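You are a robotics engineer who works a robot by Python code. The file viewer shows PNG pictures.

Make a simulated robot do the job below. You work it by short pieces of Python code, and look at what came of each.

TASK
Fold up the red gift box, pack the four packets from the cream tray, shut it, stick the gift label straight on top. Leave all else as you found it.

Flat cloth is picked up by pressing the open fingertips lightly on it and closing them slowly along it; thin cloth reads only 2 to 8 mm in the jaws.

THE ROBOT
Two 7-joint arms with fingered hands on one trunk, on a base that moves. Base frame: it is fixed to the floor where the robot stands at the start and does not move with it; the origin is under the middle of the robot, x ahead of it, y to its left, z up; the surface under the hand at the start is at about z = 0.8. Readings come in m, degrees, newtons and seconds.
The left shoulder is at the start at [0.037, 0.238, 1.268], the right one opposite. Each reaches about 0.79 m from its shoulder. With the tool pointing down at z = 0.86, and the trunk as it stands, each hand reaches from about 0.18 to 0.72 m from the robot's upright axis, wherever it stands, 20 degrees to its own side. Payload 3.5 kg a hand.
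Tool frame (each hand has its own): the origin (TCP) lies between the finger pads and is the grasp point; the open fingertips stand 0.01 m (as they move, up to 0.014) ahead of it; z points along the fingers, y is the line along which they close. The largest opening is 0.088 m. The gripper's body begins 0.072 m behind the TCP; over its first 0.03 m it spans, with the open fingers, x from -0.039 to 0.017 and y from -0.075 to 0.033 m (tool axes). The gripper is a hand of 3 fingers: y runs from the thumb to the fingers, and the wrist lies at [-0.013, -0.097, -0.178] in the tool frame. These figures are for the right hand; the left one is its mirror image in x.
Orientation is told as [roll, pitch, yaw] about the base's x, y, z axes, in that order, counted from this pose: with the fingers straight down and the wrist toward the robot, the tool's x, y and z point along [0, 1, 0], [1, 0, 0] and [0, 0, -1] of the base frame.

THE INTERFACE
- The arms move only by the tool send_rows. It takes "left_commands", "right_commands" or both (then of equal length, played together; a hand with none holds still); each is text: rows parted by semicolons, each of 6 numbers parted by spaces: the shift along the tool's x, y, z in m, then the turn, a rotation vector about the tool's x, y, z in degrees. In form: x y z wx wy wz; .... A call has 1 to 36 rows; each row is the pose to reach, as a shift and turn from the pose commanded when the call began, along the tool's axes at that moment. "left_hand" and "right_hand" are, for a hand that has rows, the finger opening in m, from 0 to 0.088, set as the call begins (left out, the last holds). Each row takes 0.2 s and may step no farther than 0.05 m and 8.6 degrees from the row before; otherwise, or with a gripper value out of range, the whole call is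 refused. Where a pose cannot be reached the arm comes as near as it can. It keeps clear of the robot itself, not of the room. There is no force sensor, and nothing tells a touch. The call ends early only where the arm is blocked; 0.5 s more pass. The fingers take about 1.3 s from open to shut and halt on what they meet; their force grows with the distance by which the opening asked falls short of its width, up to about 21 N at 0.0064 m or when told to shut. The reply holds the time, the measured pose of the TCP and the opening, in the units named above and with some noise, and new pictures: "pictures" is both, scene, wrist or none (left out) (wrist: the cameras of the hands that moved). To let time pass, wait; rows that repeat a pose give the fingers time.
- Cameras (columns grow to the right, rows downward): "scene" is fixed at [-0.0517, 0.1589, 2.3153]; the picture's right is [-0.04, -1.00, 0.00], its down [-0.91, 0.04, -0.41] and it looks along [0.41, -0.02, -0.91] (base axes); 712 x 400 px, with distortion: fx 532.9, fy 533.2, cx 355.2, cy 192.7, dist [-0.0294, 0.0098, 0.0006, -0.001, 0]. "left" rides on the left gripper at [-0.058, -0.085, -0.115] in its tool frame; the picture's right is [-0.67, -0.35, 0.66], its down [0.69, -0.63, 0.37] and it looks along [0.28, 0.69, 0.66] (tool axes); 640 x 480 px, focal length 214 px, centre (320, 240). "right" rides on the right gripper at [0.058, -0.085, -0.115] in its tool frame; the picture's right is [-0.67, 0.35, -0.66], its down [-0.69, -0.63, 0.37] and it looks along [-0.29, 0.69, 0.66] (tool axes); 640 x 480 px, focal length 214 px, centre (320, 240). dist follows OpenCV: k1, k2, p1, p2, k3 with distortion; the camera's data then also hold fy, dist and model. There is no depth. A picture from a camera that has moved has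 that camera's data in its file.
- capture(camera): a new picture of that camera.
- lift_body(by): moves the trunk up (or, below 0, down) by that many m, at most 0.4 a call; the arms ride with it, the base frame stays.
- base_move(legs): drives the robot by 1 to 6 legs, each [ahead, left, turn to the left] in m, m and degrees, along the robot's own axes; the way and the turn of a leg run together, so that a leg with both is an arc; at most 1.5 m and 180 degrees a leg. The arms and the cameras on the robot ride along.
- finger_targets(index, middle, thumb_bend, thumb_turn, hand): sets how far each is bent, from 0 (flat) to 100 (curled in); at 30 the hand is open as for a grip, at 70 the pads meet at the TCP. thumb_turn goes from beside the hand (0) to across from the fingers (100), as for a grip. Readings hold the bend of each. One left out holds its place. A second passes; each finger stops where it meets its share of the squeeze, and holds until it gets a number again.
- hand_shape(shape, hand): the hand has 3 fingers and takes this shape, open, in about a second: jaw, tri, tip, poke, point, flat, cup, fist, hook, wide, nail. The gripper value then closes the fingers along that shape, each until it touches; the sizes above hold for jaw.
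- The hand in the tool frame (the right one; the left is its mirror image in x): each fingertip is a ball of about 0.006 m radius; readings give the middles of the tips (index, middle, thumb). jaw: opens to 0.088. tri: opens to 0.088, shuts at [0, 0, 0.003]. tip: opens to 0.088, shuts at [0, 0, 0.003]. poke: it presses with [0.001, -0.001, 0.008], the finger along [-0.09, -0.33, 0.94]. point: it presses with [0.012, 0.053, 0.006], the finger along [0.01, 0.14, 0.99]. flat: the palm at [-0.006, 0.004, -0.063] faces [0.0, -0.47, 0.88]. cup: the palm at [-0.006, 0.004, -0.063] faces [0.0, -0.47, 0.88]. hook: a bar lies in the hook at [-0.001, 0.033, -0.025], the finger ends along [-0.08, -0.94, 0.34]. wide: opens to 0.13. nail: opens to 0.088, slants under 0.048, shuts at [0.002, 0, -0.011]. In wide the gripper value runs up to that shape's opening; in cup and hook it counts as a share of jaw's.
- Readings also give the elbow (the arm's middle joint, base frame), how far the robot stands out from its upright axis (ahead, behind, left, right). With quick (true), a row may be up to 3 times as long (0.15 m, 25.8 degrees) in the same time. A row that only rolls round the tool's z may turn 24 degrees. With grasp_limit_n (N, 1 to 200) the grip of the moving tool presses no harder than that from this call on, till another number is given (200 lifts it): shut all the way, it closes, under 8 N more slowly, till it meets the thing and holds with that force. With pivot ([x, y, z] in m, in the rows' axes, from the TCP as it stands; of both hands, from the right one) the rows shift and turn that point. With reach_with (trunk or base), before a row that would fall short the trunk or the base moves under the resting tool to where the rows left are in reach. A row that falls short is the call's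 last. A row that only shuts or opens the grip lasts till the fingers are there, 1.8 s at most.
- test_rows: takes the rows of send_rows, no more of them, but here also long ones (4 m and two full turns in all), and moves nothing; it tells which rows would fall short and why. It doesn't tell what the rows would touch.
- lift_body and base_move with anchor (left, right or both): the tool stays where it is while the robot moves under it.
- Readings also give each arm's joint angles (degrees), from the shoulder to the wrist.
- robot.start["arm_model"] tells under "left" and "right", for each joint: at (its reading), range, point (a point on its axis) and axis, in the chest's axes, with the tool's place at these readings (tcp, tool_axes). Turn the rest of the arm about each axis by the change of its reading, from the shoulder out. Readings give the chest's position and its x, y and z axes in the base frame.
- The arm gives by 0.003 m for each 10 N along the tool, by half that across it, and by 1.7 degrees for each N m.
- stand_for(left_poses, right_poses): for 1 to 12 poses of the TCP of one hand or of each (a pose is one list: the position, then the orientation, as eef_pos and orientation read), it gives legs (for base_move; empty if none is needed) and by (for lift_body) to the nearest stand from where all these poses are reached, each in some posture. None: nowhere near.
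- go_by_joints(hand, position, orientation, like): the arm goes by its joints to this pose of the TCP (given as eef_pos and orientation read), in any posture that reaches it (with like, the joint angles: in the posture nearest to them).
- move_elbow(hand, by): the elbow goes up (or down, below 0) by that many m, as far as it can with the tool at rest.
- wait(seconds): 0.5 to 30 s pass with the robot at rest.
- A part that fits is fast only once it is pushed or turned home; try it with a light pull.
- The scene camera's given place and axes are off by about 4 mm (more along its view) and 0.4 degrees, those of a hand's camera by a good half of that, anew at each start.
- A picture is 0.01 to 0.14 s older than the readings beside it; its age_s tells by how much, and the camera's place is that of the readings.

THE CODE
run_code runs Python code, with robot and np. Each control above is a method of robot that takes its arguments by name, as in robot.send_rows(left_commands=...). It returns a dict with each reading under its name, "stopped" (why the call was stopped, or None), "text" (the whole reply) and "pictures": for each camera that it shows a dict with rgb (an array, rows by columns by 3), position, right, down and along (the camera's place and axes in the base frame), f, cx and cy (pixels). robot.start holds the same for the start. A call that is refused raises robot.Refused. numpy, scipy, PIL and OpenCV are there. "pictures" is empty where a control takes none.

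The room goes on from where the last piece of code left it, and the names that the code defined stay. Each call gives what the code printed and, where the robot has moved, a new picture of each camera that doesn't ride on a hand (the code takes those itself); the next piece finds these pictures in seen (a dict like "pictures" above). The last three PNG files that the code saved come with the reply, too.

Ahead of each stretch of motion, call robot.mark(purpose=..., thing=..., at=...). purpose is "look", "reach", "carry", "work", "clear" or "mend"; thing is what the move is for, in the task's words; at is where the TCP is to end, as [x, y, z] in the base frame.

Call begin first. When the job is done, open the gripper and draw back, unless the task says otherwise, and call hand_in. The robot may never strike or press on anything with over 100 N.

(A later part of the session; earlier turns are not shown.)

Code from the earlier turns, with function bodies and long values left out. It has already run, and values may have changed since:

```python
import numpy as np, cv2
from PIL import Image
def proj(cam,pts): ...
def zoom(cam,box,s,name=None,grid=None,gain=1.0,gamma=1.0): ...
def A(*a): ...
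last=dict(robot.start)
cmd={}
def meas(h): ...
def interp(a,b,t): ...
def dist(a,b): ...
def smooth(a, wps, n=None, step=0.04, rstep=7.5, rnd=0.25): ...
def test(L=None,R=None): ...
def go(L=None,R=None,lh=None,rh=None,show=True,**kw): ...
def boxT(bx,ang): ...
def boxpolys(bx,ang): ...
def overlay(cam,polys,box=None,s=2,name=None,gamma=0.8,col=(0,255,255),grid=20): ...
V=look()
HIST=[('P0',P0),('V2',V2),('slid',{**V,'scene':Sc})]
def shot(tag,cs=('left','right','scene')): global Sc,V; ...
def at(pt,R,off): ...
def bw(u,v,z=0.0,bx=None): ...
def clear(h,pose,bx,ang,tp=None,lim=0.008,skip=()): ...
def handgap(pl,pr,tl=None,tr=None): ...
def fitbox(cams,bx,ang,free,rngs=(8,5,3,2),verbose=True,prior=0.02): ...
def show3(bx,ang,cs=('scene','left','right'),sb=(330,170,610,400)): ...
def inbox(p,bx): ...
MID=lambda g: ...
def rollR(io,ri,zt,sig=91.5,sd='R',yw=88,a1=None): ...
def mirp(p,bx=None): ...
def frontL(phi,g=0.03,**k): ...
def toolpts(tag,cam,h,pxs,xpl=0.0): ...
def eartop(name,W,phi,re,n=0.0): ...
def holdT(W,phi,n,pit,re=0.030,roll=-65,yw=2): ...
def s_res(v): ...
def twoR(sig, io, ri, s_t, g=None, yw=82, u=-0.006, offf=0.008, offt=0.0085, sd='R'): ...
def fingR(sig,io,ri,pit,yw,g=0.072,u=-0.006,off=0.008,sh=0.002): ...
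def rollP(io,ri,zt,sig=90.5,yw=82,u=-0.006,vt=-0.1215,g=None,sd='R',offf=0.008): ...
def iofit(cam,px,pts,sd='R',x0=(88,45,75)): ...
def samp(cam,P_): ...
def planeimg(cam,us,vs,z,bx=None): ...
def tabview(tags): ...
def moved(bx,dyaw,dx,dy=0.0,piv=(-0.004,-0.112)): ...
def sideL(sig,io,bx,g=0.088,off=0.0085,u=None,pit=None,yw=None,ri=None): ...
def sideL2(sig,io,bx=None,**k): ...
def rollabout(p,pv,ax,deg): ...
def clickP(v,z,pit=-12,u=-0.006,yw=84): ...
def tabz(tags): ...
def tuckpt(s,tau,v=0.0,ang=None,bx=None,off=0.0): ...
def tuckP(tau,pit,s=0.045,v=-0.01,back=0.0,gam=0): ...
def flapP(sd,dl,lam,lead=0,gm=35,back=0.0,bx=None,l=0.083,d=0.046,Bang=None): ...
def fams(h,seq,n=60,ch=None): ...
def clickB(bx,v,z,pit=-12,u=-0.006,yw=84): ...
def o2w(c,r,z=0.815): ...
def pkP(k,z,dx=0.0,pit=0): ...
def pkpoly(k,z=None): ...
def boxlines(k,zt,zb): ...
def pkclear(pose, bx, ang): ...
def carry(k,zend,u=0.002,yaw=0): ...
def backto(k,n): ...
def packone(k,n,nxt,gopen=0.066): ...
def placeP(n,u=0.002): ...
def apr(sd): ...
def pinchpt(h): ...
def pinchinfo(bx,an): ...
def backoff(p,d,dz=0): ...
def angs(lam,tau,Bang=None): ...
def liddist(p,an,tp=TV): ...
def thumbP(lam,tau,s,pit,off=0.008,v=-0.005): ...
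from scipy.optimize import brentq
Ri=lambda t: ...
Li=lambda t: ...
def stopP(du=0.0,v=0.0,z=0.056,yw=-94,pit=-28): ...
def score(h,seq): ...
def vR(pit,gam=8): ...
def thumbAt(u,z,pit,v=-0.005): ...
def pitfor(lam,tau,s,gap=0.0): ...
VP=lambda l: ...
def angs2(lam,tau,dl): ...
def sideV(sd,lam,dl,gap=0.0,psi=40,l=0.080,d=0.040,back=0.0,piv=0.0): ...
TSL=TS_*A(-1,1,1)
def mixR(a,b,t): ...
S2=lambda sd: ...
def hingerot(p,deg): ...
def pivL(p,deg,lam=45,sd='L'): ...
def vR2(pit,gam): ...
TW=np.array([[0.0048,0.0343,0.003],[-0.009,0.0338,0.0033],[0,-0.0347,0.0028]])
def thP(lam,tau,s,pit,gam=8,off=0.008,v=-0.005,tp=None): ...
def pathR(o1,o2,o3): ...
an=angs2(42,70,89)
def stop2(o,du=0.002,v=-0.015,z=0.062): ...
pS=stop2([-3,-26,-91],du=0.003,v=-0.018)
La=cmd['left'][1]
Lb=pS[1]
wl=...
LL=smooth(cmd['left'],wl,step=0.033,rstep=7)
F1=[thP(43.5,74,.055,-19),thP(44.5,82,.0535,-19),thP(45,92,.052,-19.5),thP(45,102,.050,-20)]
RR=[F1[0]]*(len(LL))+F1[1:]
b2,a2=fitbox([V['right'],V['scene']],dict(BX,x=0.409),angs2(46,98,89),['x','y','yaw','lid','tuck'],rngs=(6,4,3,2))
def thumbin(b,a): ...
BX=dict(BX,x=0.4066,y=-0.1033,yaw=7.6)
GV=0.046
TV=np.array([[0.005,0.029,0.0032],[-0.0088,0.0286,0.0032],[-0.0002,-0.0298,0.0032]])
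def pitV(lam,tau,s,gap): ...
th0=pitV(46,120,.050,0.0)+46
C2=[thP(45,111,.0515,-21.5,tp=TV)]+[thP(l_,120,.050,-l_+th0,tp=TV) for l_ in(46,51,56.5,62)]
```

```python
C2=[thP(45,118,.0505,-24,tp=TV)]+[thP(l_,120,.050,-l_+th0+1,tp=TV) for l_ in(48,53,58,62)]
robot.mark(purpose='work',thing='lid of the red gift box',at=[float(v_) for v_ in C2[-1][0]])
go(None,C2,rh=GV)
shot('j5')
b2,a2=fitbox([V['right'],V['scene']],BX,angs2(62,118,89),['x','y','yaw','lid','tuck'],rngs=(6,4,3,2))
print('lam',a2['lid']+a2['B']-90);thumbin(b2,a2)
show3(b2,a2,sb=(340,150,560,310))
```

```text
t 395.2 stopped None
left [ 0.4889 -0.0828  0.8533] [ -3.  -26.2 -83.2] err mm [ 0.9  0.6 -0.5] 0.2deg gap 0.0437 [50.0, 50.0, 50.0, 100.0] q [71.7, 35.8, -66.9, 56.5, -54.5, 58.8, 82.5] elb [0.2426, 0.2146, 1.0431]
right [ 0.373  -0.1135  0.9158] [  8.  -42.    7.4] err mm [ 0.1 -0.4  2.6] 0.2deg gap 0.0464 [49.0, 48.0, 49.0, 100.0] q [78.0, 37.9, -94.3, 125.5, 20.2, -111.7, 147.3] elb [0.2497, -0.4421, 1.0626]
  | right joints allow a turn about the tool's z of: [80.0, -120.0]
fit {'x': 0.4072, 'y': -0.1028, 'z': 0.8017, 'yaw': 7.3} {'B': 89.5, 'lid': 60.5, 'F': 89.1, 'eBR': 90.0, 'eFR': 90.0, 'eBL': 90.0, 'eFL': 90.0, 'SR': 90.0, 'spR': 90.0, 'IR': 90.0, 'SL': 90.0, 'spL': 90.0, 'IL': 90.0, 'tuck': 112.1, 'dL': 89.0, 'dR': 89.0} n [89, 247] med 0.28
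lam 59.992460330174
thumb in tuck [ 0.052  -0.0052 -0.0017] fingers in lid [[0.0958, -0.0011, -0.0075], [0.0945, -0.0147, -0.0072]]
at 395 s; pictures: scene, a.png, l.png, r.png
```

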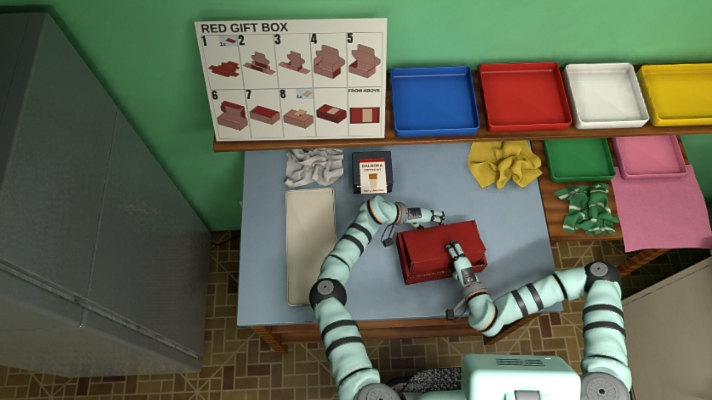

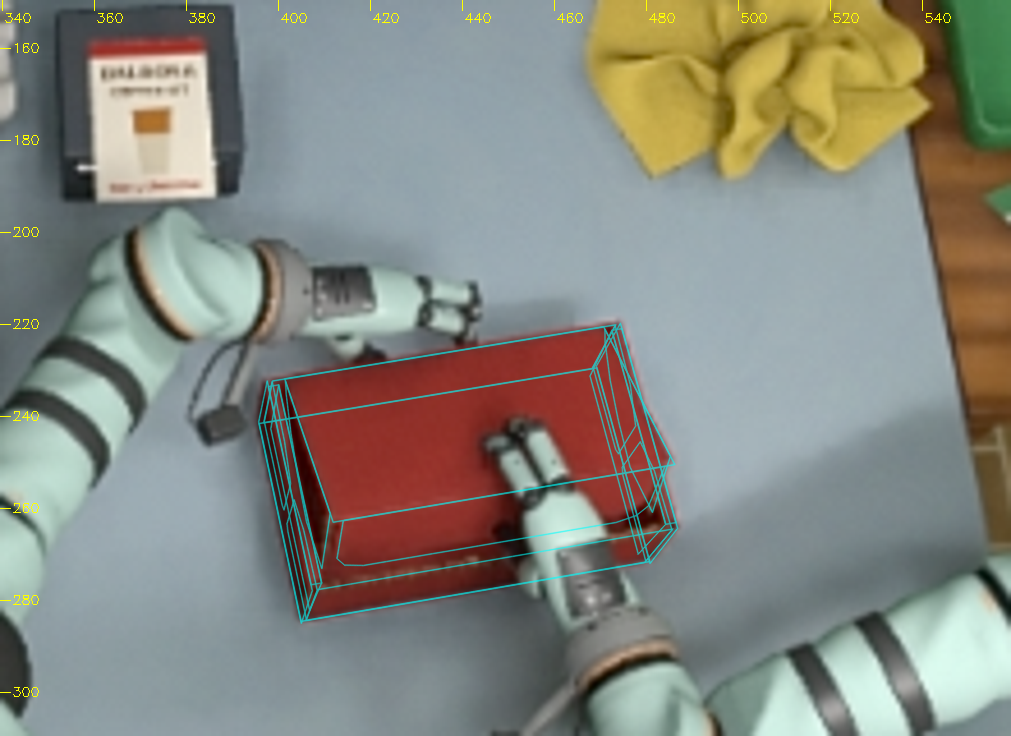

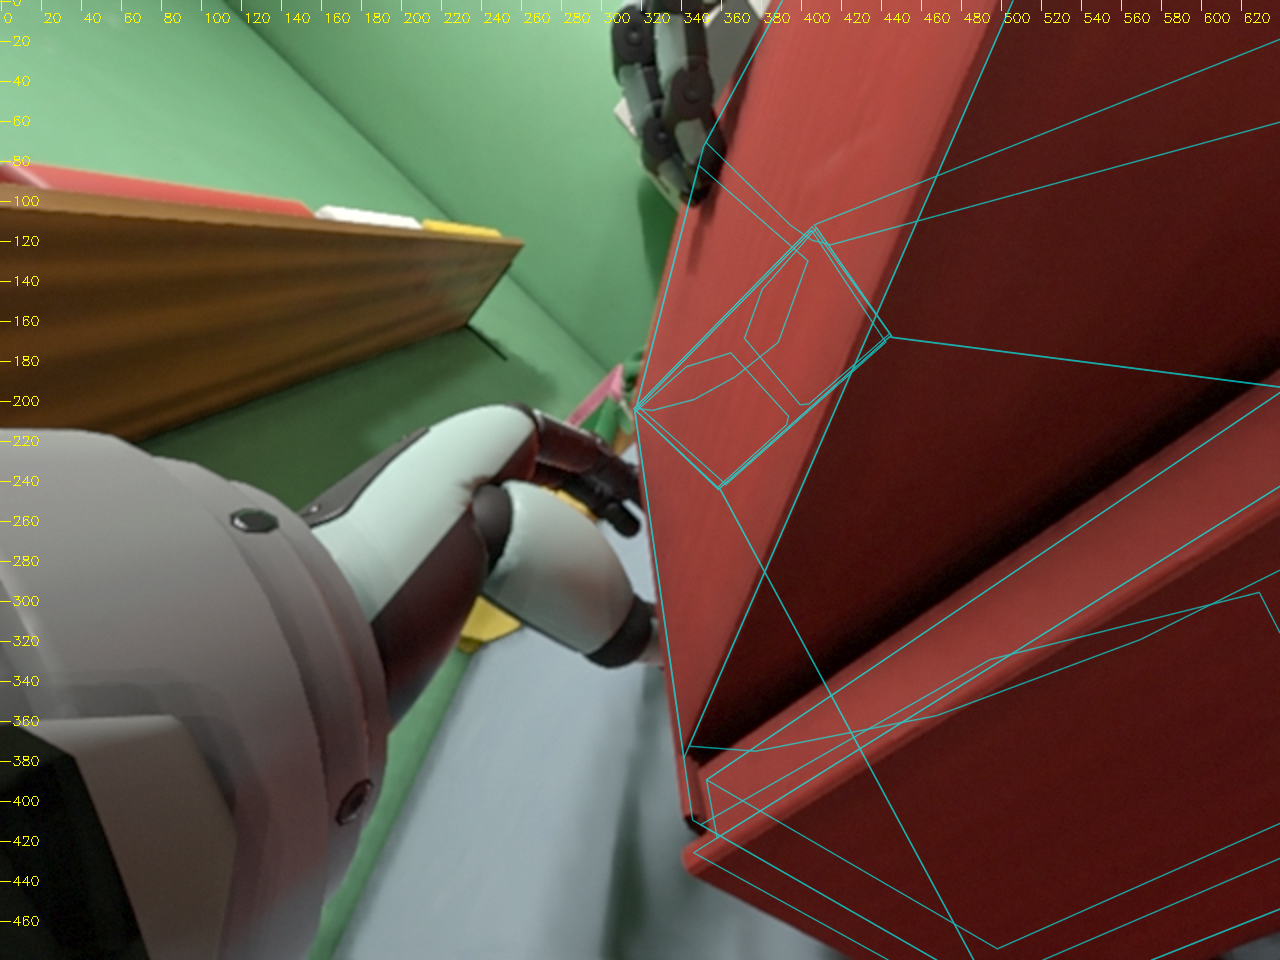

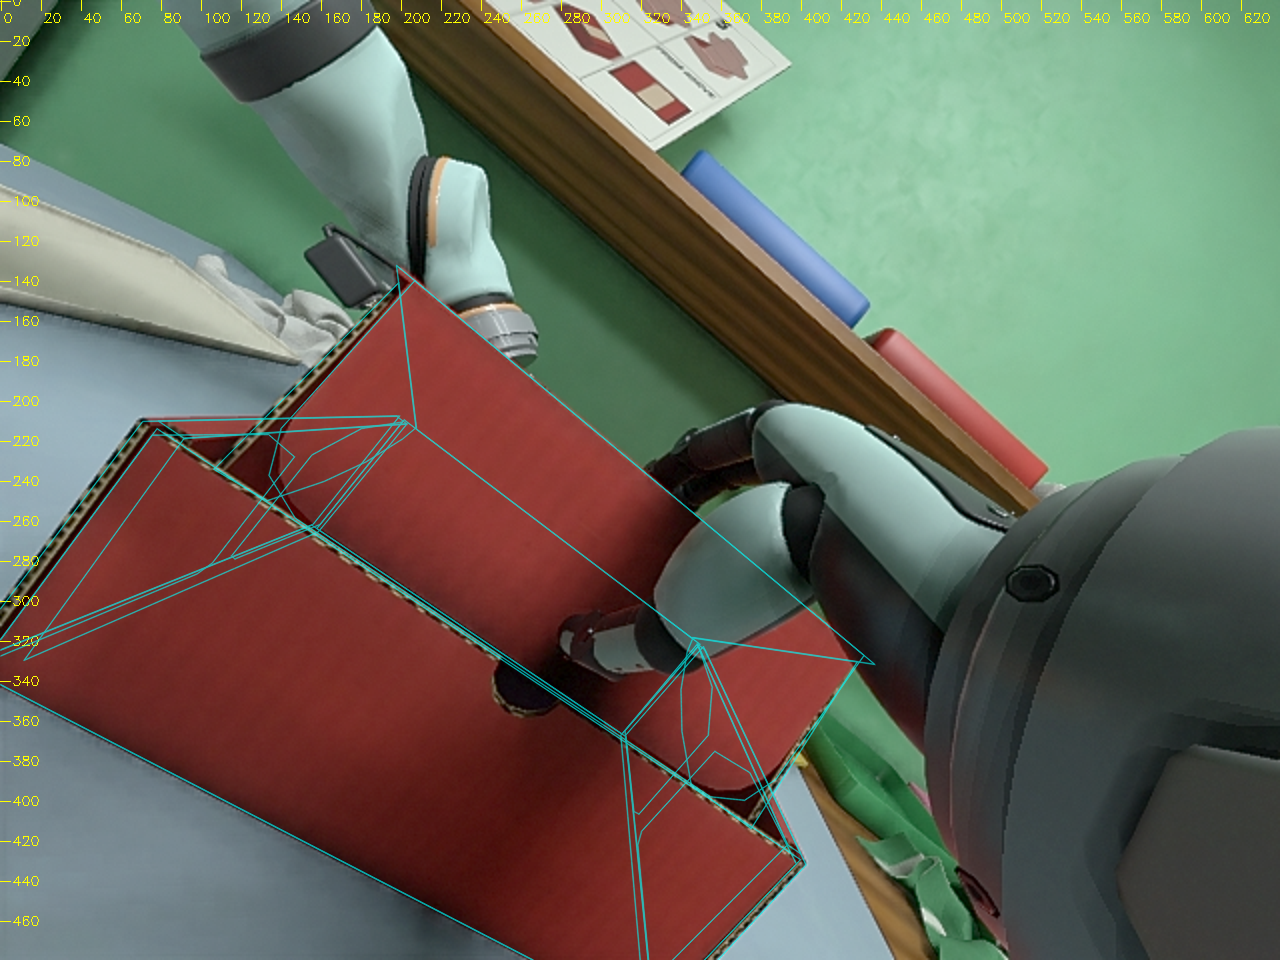

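```python
b3,a3=fitbox([V['right'],V['scene']],b2,dict(a2,tuck=119,lid=61),['x','y','yaw','lid','tuck'],rngs=(2.5,2,1.5))
thumbin(b3,a3)
print(inbox(tuckpt(0.072,a3['tuck'],0,a3,b3),b3).round(4),inbox(V['right']['position'],b3).round(3))
overlay(V['right'],boxpolys(b3,a3),(50,110,450,450),3.2,'r.png',gamma=0.6)
zoom(V['right'],(50,110,450,450),3.2,'a.png',gamma=0.55);None
```

```text
fit {'x': 0.4072, 'y': -0.1029, 'z': 0.8017, 'yaw': 7.3} {'B': 89.5, 'lid': 60.5, 'F': 89.1, 'eBR': 90.0, 'eFR': 90.0, 'eBL': 90.0, 'eFL': 90.0, 'SR': 90.0, 'spR': 90.0, 'IR': 90.0, 'SL': 90.0, 'spL': 90.0, 'IL': 90.0, 'tuck': 116.9, 'dL': 89.0, 'dR': 89.0} n [86, 235] med 0.27
thumb in tuck [ 0.0516 -0.0052 -0.006 ] fingers in lid [[0.0958, -0.0011, -0.0075], [0.0945, -0.0147, -0.0073]]
[-0.0502 -0.      0.0716] [-0.181  0.035  0.148]
at 395 s; pictures: r.png, a.png
```

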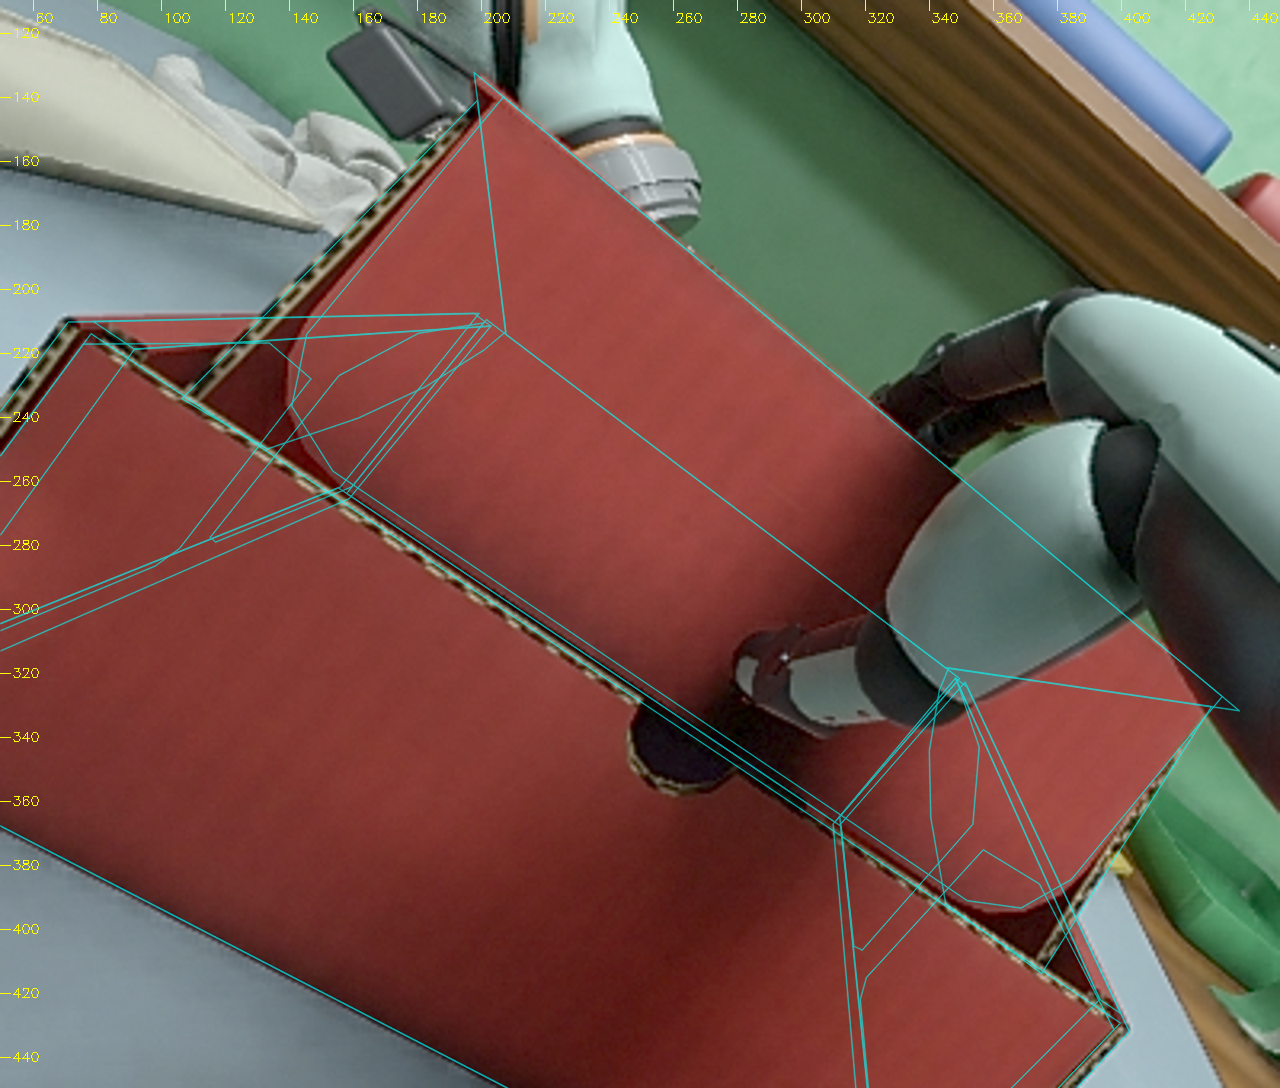

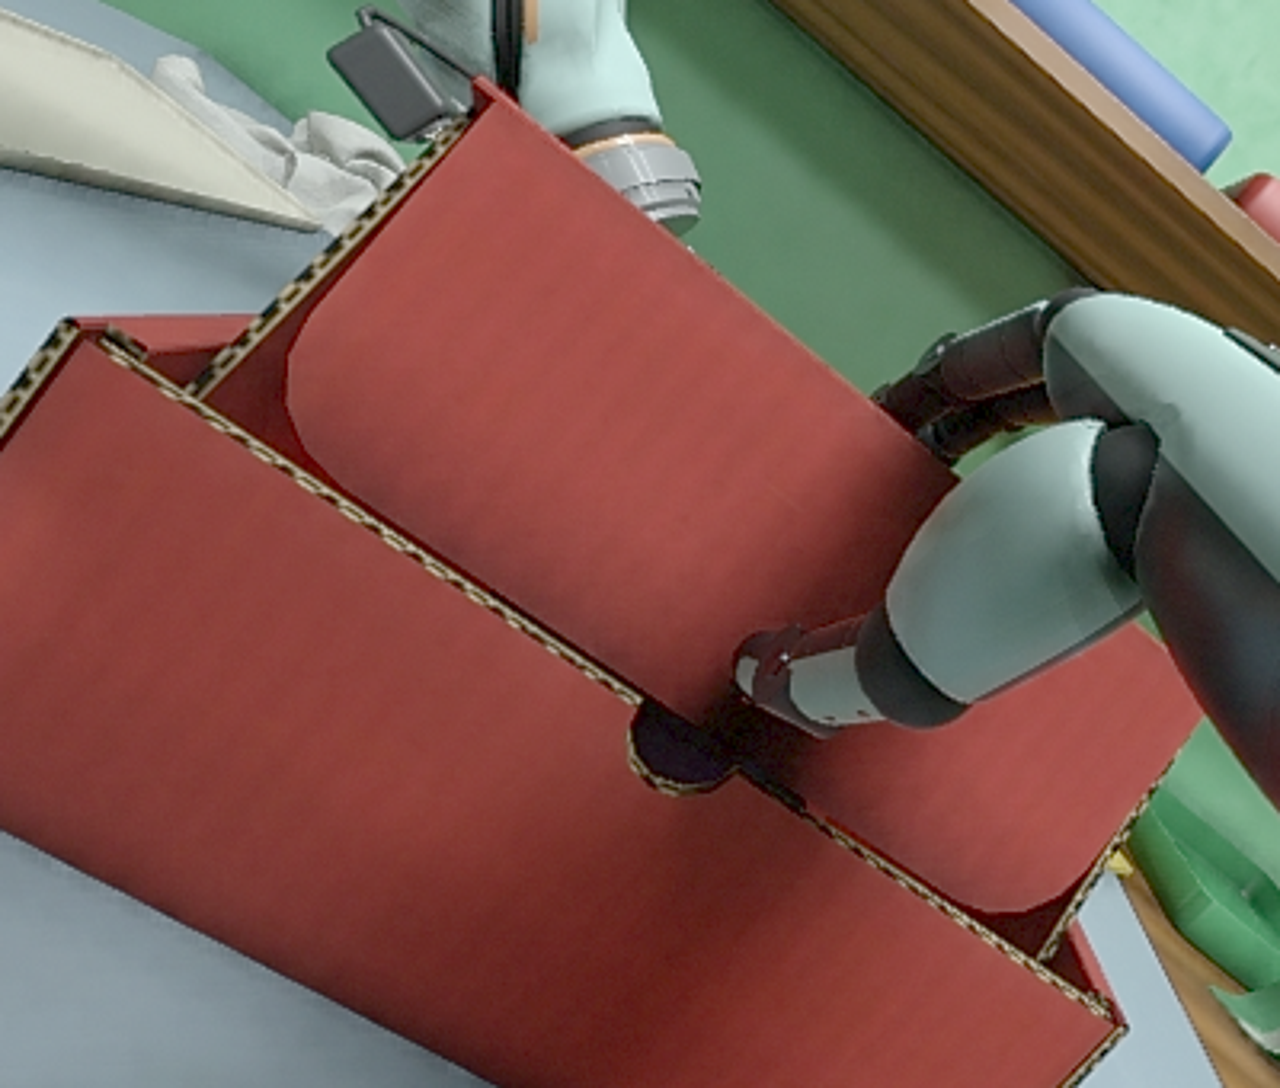

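```python
BX=dict(BX,x=0.4070,y=-0.1030,yaw=7.4)
FM=(TV[0]+TV[1])/2
def lidpt(lam,l,v,h): 
    Rl,tl=boxT(BX,angs(lam,100))['lid'];return Rl@A(0.1445+l,v,-h)+tl
def wallt(lam):
    f=lambda t:inbox(tuckpt(0.072,t,0,angs(lam,t)),BX)[0]+0.0645
    return brentq(f,70,125)
c_=cmd['right'];Rl,tl=boxT(BX,angs(62,100))['lid'];print('cmd fingers',Rl.T@(c_[0]+c_[1]@FM-tl)-A(0.1445,0,0))
sched=[(64,27),(66.5,37),(70,47),(75,57),(81,67),(87,75),(92,80)]
DD=[]
for lam,th in sched:
    lf=0.094-0.0073*np.radians(th-20);gam=8*np.cos(np.radians(th))/np.cos(np.radians(20))*0+np.interp(th,[20,80],[8,2])
    p=at(lidpt(lam,lf,-0.008,0.0074),vR2(th-lam,gam),FM);DD.append(p)
    print(lam,th,round(wallt(lam),1),clear('right',p,BX,angs(lam,wallt(lam)),TV),'| thumb',inbox(p[0]+p[1]@TV[2],BX).round(4),round(handgap(cmd['left'],p,TSL,TV)[0],3))
print([np.round(dist(a,b),3) for a,b in zip([cmd['right']]+DD,DD)],score('right',DD))
```

```text
cmd fingers [ 0.093  -0.007  -0.0075]
64 27 104.8 thumb3/tuck:-5 middle3/lid:0 index3/lid:1 thumb3/F:6 | thumb [-0.0602 -0.0063  0.0904] 0.074
66.5 37 104.3 thumb3/tuck:-1 middle3/lid:0 index3/lid:1 thumb3/F:7 | thumb [-0.0652 -0.0063  0.0927] 0.075
70 47 103.2 middle3/lid:0 index3/lid:1 thumb3/tuck:2 thumb3/F:7 | thumb [-0.0694 -0.0063  0.0932] 0.073
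75 57 100.9 middle3/lid:0 index3/lid:1 thumb3/tuck:4 thumb3/F:5 | thumb [-0.0729 -0.0063  0.0903] 0.072
81 67 97.2 middle3/lid:0 index3/lid:1 thumb3/F:2 thumb3/tuck:5 | thumb [-0.0755 -0.0063  0.085 ] 0.072
87 75 92.3 middle3/lid:0 index3/lid:1 thumb3/F:1 thumb3/tuck:5 thumb3/lid:7 | thumb [-0.0766 -0.0063  0.0778] 0.072
92 80 87.4 middle3/lid:0 index3/lid:1 thumb3/F:1 thumb3/tuck:5 thumb3/lid:6 | thumb [-0.0767 -0.0063  0.0703] 0.071
[array([0.003, 4.994]), array([0.003, 7.566]), array([0.003, 6.576]), array([0.006, 5.099]), array([0.007, 4.123]), array([0.008, 2.154]), array([0.008, 0.5  ])] (np.float64(0.01438512100567696), np.float64(17.90549753909761), np.float64(10.197771926946118), array([  84,   37,  -87,  120,   57, -102,  134]))
at 395 s; pictures: none, as the robot has not moved
```

```python
sched=[(64,27),(66.5,38),(70,49),(75,60),(81,70),(87,78),(91.5,84)]
DD=[]
for lam,th in sched:
    lf=0.0945-0.0065*np.radians(th-20);gam=np.interp(th,[20,84],[8,2])
    DD.append(at(lidpt(lam,lf,-0.007,0.0074),vR2(th-lam,gam),FM))
print([np.round(dist(a,b),3) for a,b in zip([cmd['right']]+DD,DD)])
assert max(dist(a,b)[1] for a,b in zip([cmd['right']]+DD,DD))<8.5
robot.mark(purpose='work',thing='lid of the red gift box',at=[float(v_) for v_ in DD[-1][0]])
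go(None,DD)
shot('j6')
b2,a2=fitbox([V['right'],V['scene']],BX,angs2(90,90,89),['x','y','yaw','lid'],rngs=(6,4,3,2))
print('lam',a2['lid']+a2['B']-90);thumbin(b2,a2)
show3(b2,a2,sb=(340,150,560,310))
```

```text
[array([0.004, 4.987]), array([0.003, 8.562]), array([0.003, 7.57 ]), array([0.005, 6.088]), array([0.007, 4.108]), array([0.008, 2.136]), array([0.006, 1.602])]
Traceback (most recent call last):
  File "code244", line 7, in <module>
    assert max(dist(a,b)[1] for a,b in zip([cmd['right']]+DD,DD))<8.5
           ^^^^^^^^^^^^^^^^^^^^^^^^^^^^^^^^^^^^^^^^^^^^^^^^^^^^^^^^^^
AssertionError
at 395 s; pictures: none, as the robot has not moved
```

```python
sched=[(64,28),(66.5,38),(70,49),(75,60),(81,70),(87,78),(91.5,84)]
DD=[]
for lam,th in sched:
    lf=0.0945-0.0065*np.radians(th-20);gam=np.interp(th,[20,84],[8,2])
    DD.append(at(lidpt(lam,lf,-0.007,0.0074),vR2(th-lam,gam),FM))
assert max(dist(a,b)[1] for a,b in zip([cmd['right']]+DD,DD))<8.5
robot.mark(purpose='work',thing='lid of the red gift box',at=[float(v_) for v_ in DD[-1][0]])
go(None,DD)
shot('j6')
b2,a2=fitbox([V['right'],V['scene']],BX,angs2(90,90,89),['x','y','yaw','lid'],rngs=(6,4,3,2))
print('lam',a2['lid']+a2['B']-90);thumbin(b2,a2)
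show3(None,a2,sb=(340,150,560,310))
```

```text
t 396.9 stopped None
left [ 0.489  -0.0825  0.8531] [ -3.  -26.2 -83.2] err mm [ 1.   0.9 -0.7] 0.2deg gap 0.0437 [50.0, 50.0, 50.0, 100.0] q [71.7, 36.0, -66.9, 56.8, -54.5, 58.7, 82.7] elb [0.2424, 0.2163, 1.0423]
right [ 0.3596 -0.116   0.8864] [ 2.  -7.8  7.4] err mm [ 0.7 -1.5  2.1] 0.3deg gap 0.0445 [49.0, 49.0, 50.0, 100.0] q [86.1, 38.0, -85.0, 119.9, 62.7, -100.4, 132.1] elb [0.2667, -0.4307, 1.1093]
  | right joints allow a turn about the tool's z of: [30.0, -60.0]
fit {'x': 0.4063, 'y': -0.1054, 'z': 0.8017, 'yaw': 7.7} {'B': 89.5, 'lid': 87.2, 'F': 89.1, 'eBR': 90.0, 'eFR': 90.0, 'eBL': 90.0, 'eFL': 90.0, 'SR': 90.0, 'spR': 90.0, 'IR': 90.0, 'SL': 90.0, 'spL': 90.0, 'IL': 90.0, 'tuck': 90.0, 'dL': 89.0, 'dR': 89.0} n [136, 188] med 0.55
lam 86.66607392212086
thumb in tuck [ 0.0075 -0.0037 -0.0114] fingers in lid [[0.0855, 0.0005, -0.0032], [0.0857, -0.0135, -0.0014]]
at 397 s; pictures: scene, a.png, l.png, r.png
```

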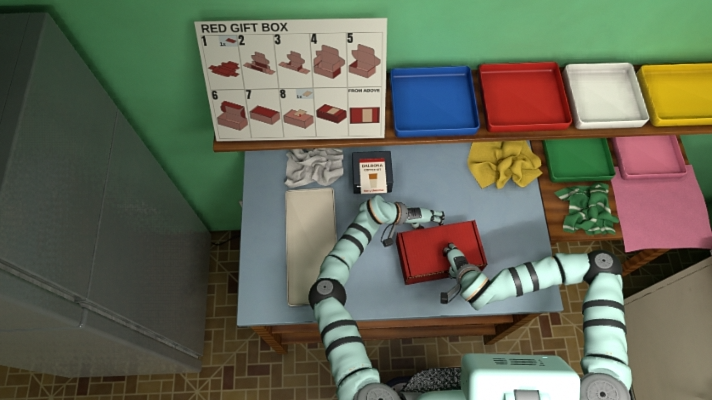

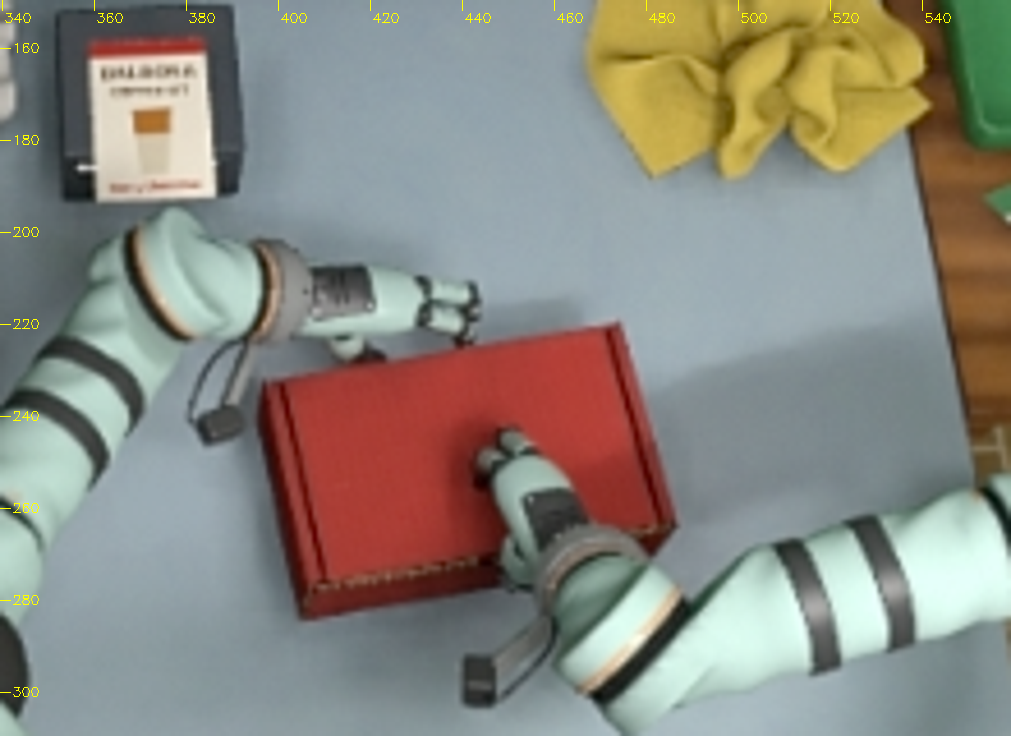

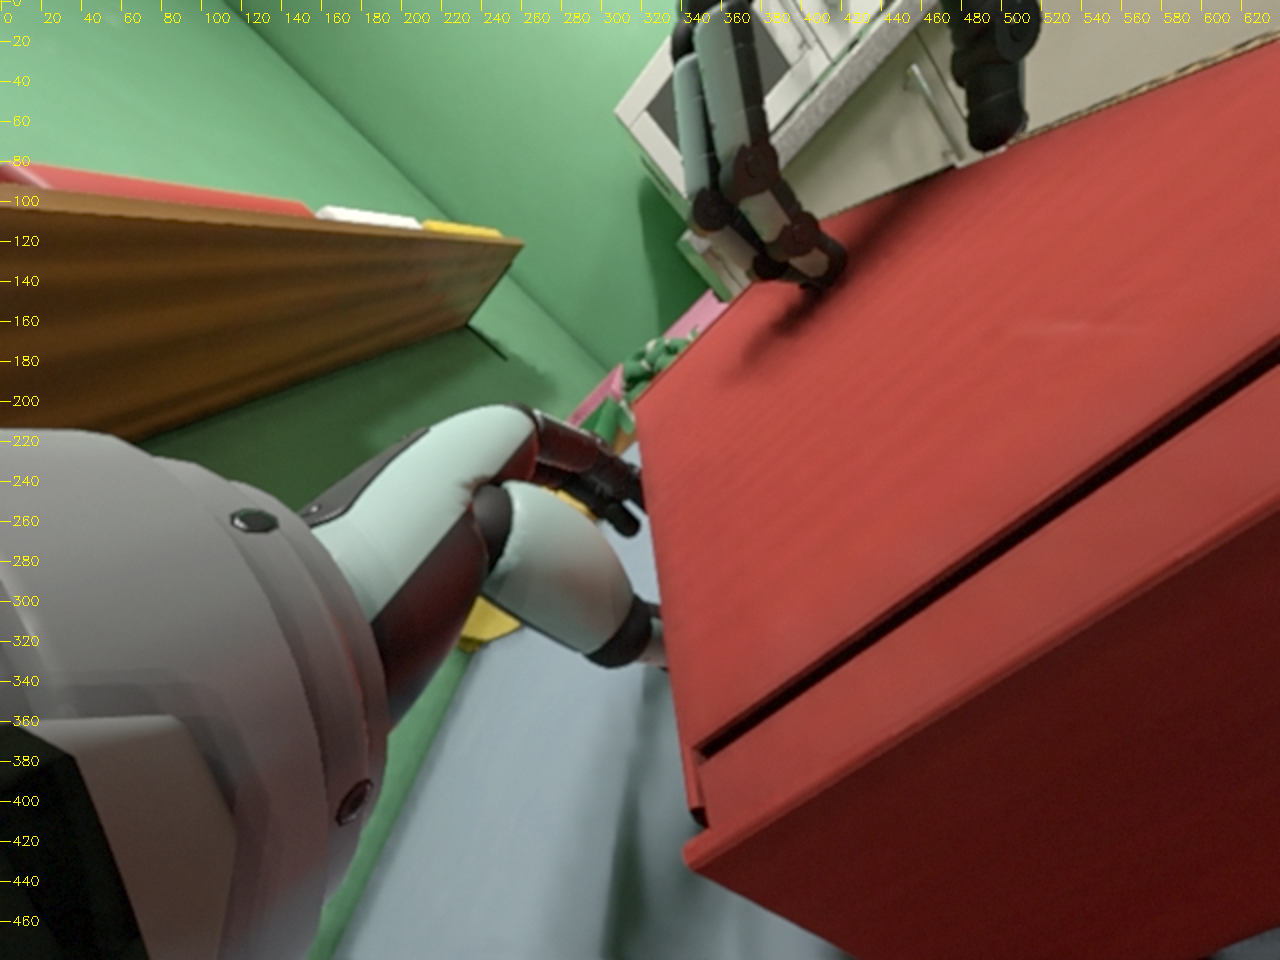

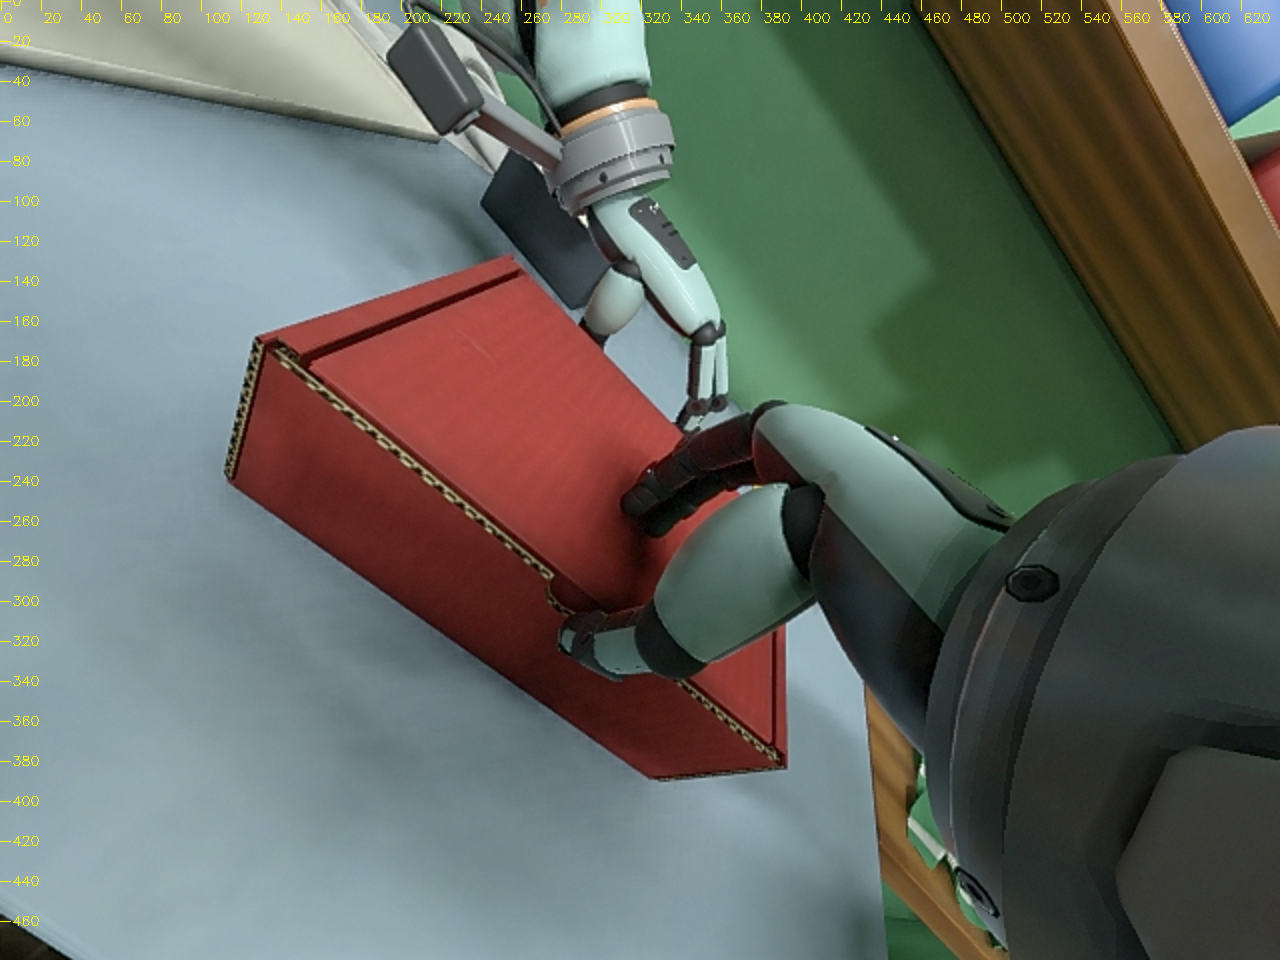

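```python
print([t for t,_,_ in HIST][-60:])
Hd={t:v for t,v,_ in HIST}
zoom(V['scene'],(190,10,400,145),6,'a.png')
for t,nm in(('i1','l.png'),('i2','r.png')):
    zoom(Hd[t]['right'],(0,0,640,480),2,nm,grid=40)
```

```text
Traceback (most recent call last):
  File "code246", line 1, in <module>
    print([t for t,_,_ in HIST][-60:])
                 ^^^^^
ValueError: not enough values to unpack (expected 3, got 2)
at 397 s; pictures: none, as the robot has not moved
```

```python
Hd={h_[0]:h_[1] for h_ in HIST}
print(list(Hd)[-70:])
zoom(V['scene'],(190,10,400,145),6,'a.png')
for t,nm in(('i1','l.png'),('i2','r.png')):
    zoom(Hd[t]['right'],(0,0,640,480),2,nm,grid=40)
```

```text
['c12', 'c13', 'c14', 'c15', 'c16', 'c17', 'c18', 'c19', 'c20', 'c21', 'c22', 'c23', 'c24', 'c25', 'c26', 'c27', 'c28', 'c29', 'c30', 'c31', 'c32', 'c33', 'c34', 'c35', 'c36', 'd0', 'd1', 'd2', 'd3', 'd4', 'd5', 'd6', 'd7', 'd8', 'd9', 'd10', 'd11', 'd12', 'd13', 'd14', 'd15', 'd16', 'e0', 'e1', 'e2', 'e3', 'fbrown', 'gpink', 'fpink', 'gblue', 'fblue', 'h0', 'h1', 'h2', 'h3', 'h4', 'h5', 'h6', 'i0', 'i1', 'i2', 'i3', 'i4', 'j0', 'j1', 'j2', 'j3', 'j4', 'j5', 'j6']
at 397 s; pictures: a.png, l.png, r.png
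```

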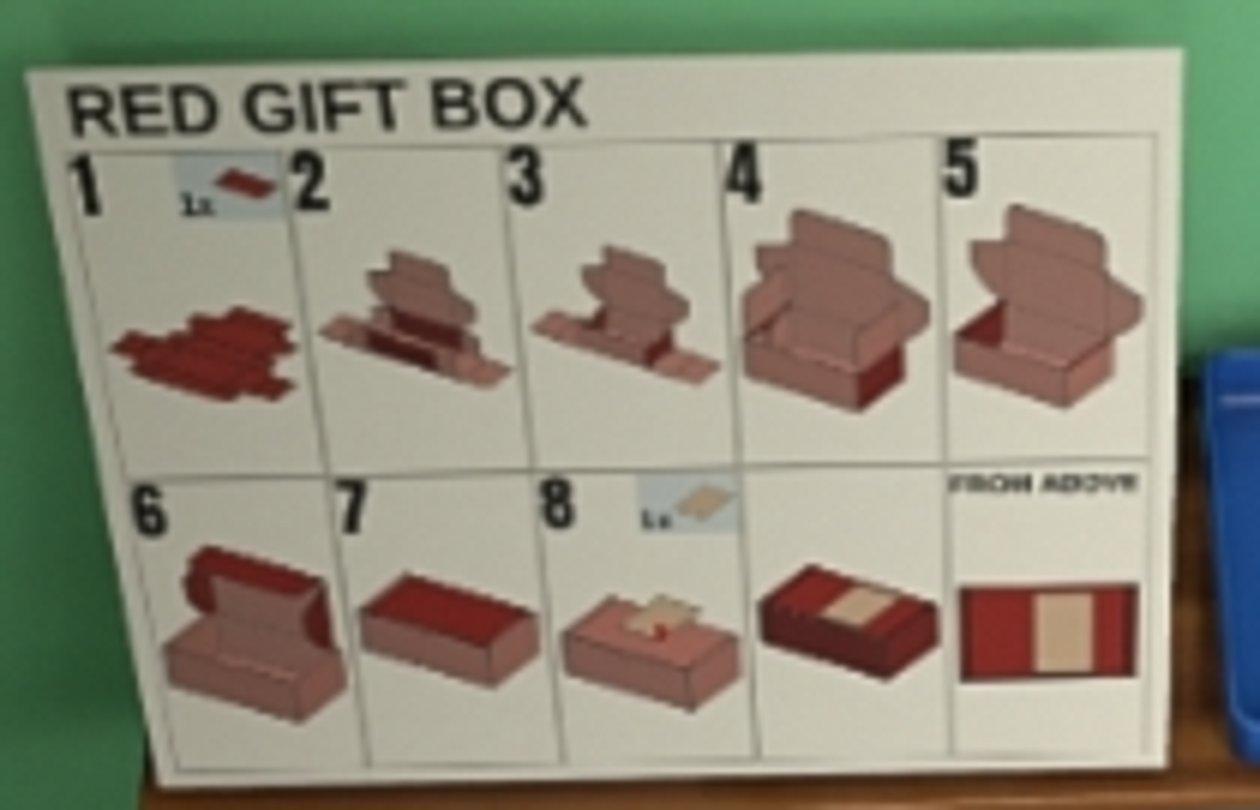

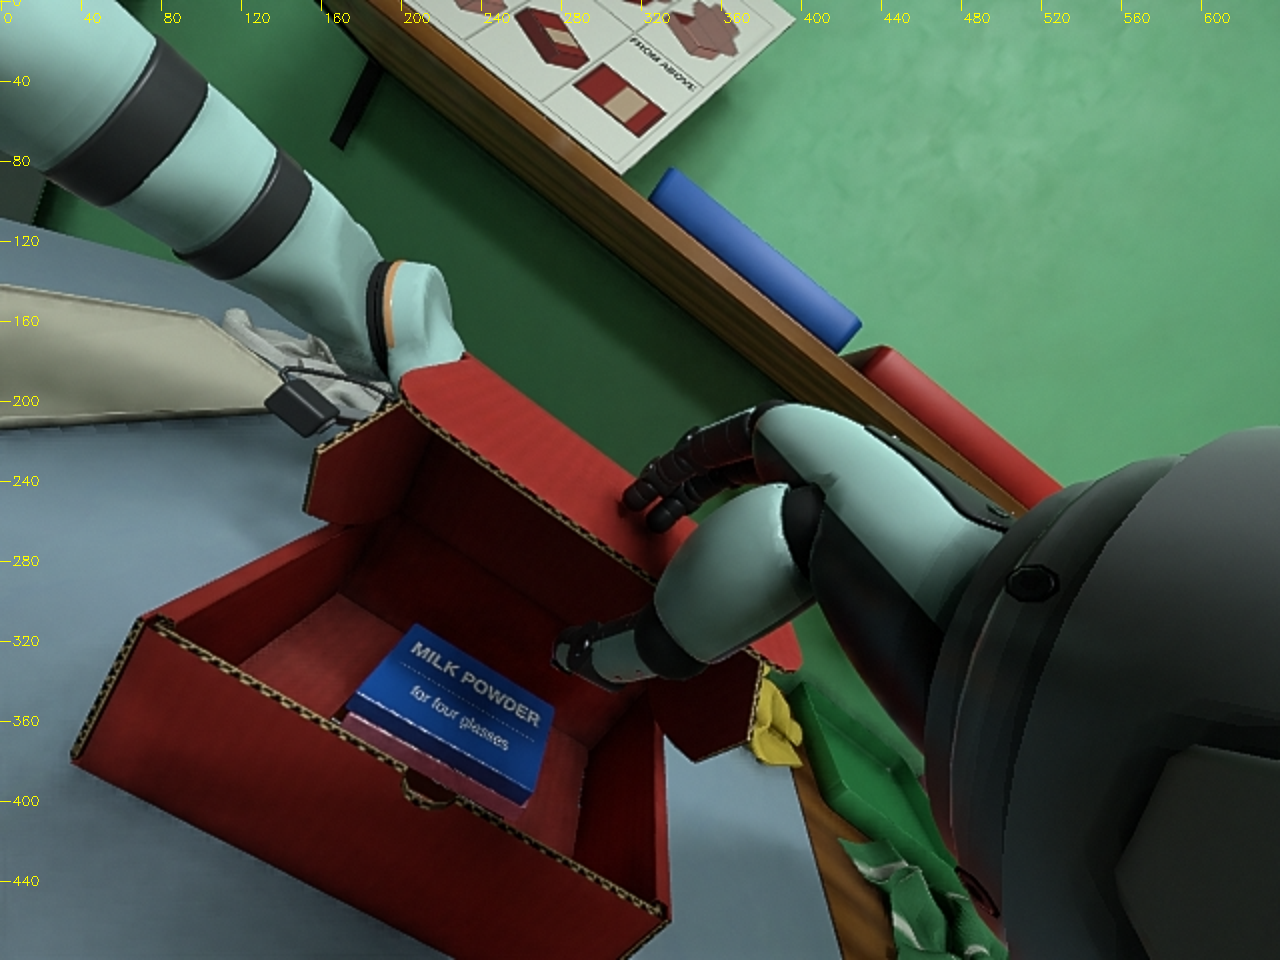

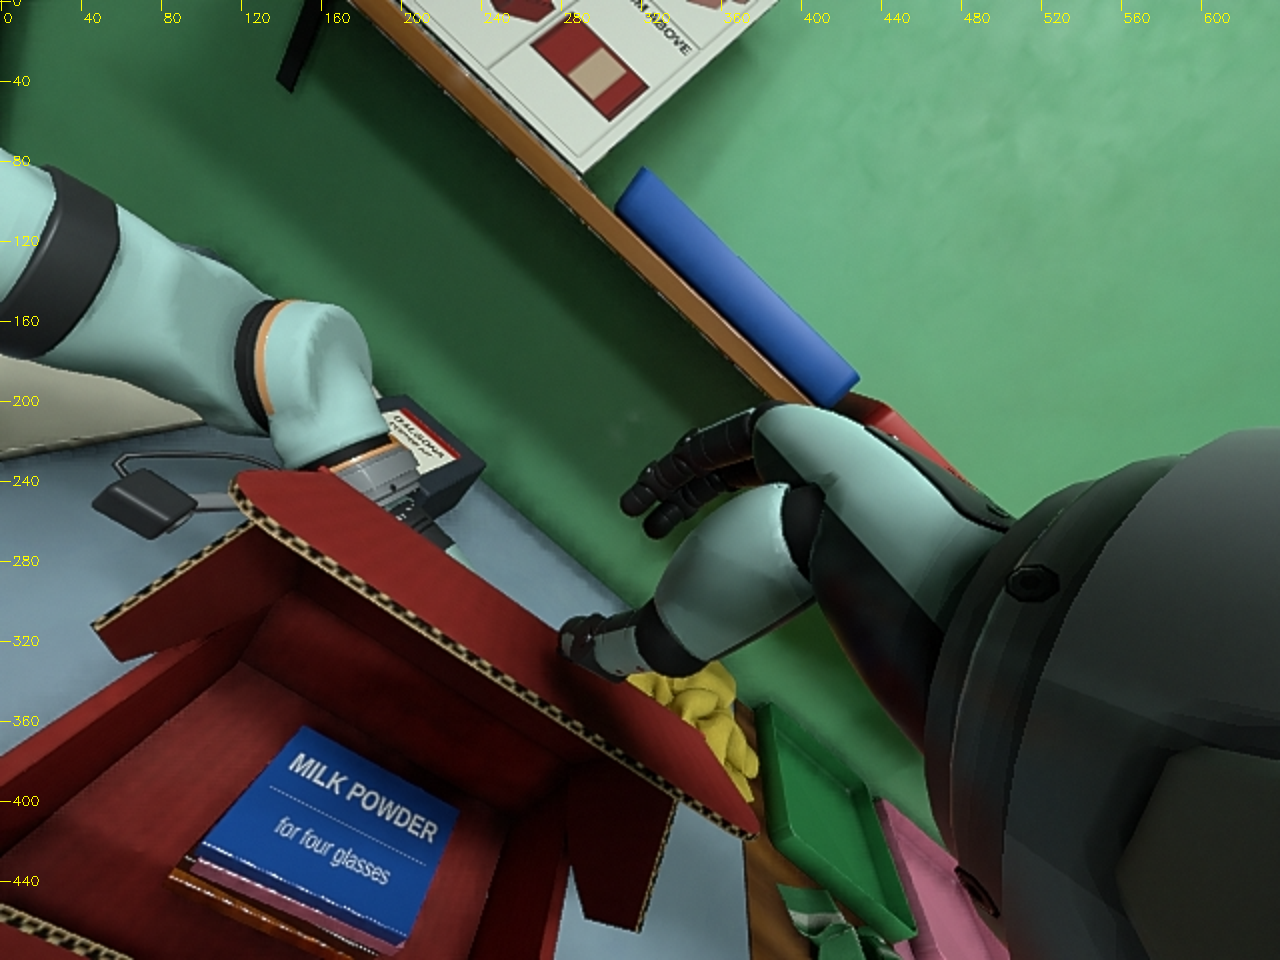

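```python
def rectify(cam,quad,W=690,H=400,m=40):
    dst=np.float32([[m,m],[W+m,m],[W+m,H+m],[m,H+m]]);Hm=cv2.getPerspectiveTransform(np.float32(quad),dst)
    return cv2.warpPerspective(cam['rgb'],Hm,(W+2*m,H+2*m),flags=cv2.INTER_CUBIC)
r1=rectify(Hd['i2']['right'],np.array([[565,16],[649,87],[610,121],[529,47]])/2-0.25)
r2=rectify(V['scene'],np.array([[961,587],[1137,584],[1137,677],[963,681]])/6+[190,10]-0.42)
Image.fromarray(np.vstack([r1,r2])).save('a.png')
Lc=A(0.625,0.079,0.873);best=[]
for t,v_ in Hd.items():
    for c in('left','right'):
        if isinstance(v_,dict) and c in v_ and 'position' in v_[c]:
            cam=v_[c];d=Lc-cam['position']
            if d@cam['along']>0.03:
                uv=proj(cam,Lc[None])[0]
                if 20<uv[0]<620 and 20<uv[1]<460 and not((c=='left' and uv[0]<330 and uv[1]>200 and(uv[0]<190 or uv[1]<330)) or (c=='right' and uv[0]>310 and uv[1]>200 and (uv[0]>450 or uv[1]<330))): best.append((round(float(np.linalg.norm(d)),3),t,c,uv.round(0).tolist(),np.round(cam['position'],2).tolist()))
for b in sorted(best)[:25]: print(b)
```

```text
(0.308, 'h2', 'left', [481.0, 412.0], [0.35, 0.18, 0.98])
(0.336, 'c2', 'left', [207.0, 109.0], [0.32, -0.01, 0.97])
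(0.361, 'j3', 'left', [213.0, 372.0], [0.28, 0.08, 0.99])
(0.367, 'h3', 'left', [414.0, 350.0], [0.28, 0.04, 0.98])
(0.372, 'j2', 'left', [218.0, 346.0], [0.27, 0.07, 0.98])
(0.379, 'P0', 'left', [380.0, 230.0], [0.4, 0.06, 1.17])
(0.383, 'h4', 'left', [439.0, 350.0], [0.24, 0.04, 0.89])
(0.385, 'h5', 'left', [452.0, 354.0], [0.24, 0.06, 0.85])
(0.393, 'i3', 'right', [250.0, 140.0], [0.35, -0.07, 1.1])
(0.403, 'Bback2', 'left', [217.0, 358.0], [0.31, -0.07, 1.07])
(0.404, 'i4', 'right', [236.0, 159.0], [0.31, -0.08, 1.07])
(0.404, 'j0', 'right', [236.0, 159.0], [0.31, -0.08, 1.07])
(0.408, 'e0', 'left', [335.0, 22.0], [0.25, 0.21, 0.97])
(0.42, 'j6', 'right', [288.0, 92.0], [0.25, -0.08, 0.99])
(0.423, 'c13', 'left', [180.0, 131.0], [0.22, -0.01, 0.94])
(0.423, 'c14', 'left', [180.0, 131.0], [0.22, -0.01, 0.94])
(0.423, 'c15', 'left', [180.0, 131.0], [0.22, -0.01, 0.94])
(0.423, 'c16', 'left', [180.0, 131.0], [0.22, -0.01, 0.94])
(0.423, 'c17', 'left', [180.0, 131.0], [0.22, -0.01, 0.94])
(0.423, 'c18', 'left', [180.0, 131.0], [0.22, -0.01, 0.94])
(0.424, 'c19', 'left', [180.0, 131.0], [0.21, -0.01, 0.94])
(0.424, 'c20', 'left', [180.0, 131.0], [0.21, -0.01, 0.94])
(0.424, 'c21', 'left', [181.0, 132.0], [0.21, -0.01, 0.94])
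(0.424, 'c24', 'left', [180.0, 131.0], [0.21, -0.01, 0.94])
(0.424, 'c26', 'left', [180.0, 131.0], [0.21, -0.01, 0.94])
at 397 s; pictures: a.png
```

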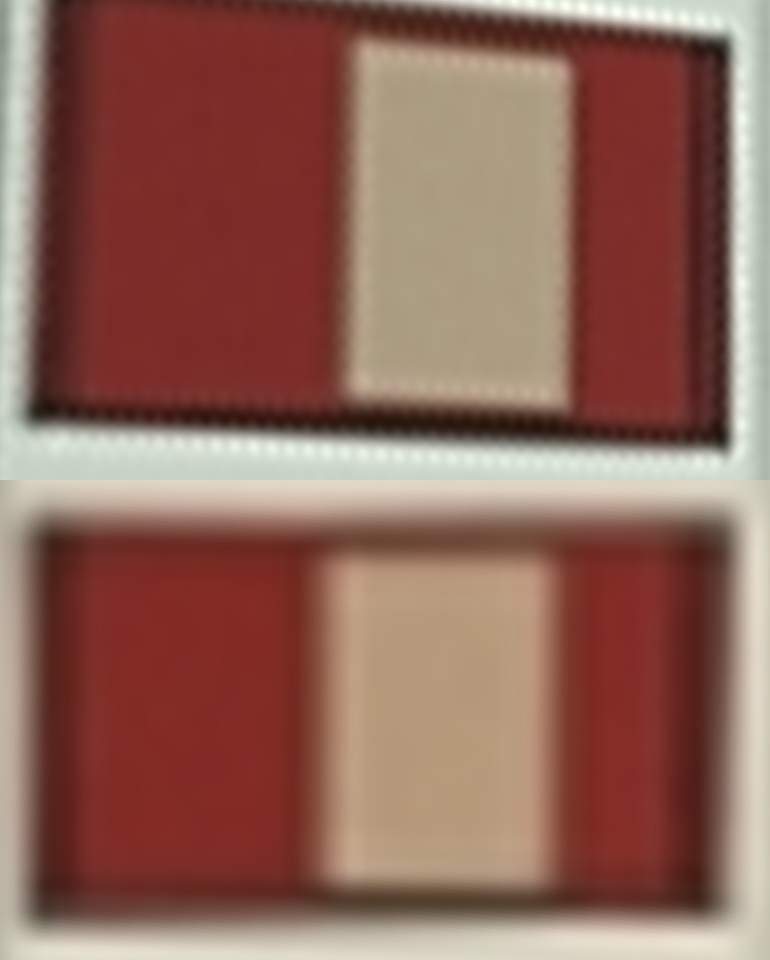

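```python
def crop(t,c,half=60,s=5,pt=A(0.65,0.08,0.86),gamma=0.7):
    cam=Hd[t][c];uv=proj(cam,pt[None])[0].round().astype(int);b=(uv[0]-half,uv[1]-half,uv[0]+half,uv[1]+half);return zoom(cam,b,s,None,20,gamma=gamma)
ims=[crop(t,c) for t,c in(('h2','left'),('c2','left'),('j3','left'),('h3','left'),('P0','left'),('h4','left'),('h5','left'),('c13','left'))]
Image.fromarray(np.vstack([np.hstack(ims[:2]),np.hstack(ims[2:4])])).save('a.png')
Image.fromarray(np.vstack([np.hstack(ims[4:6]),np.hstack(ims[6:8])])).save('l.png')
```

```text
at 397 s; pictures: a.png, l.png
```

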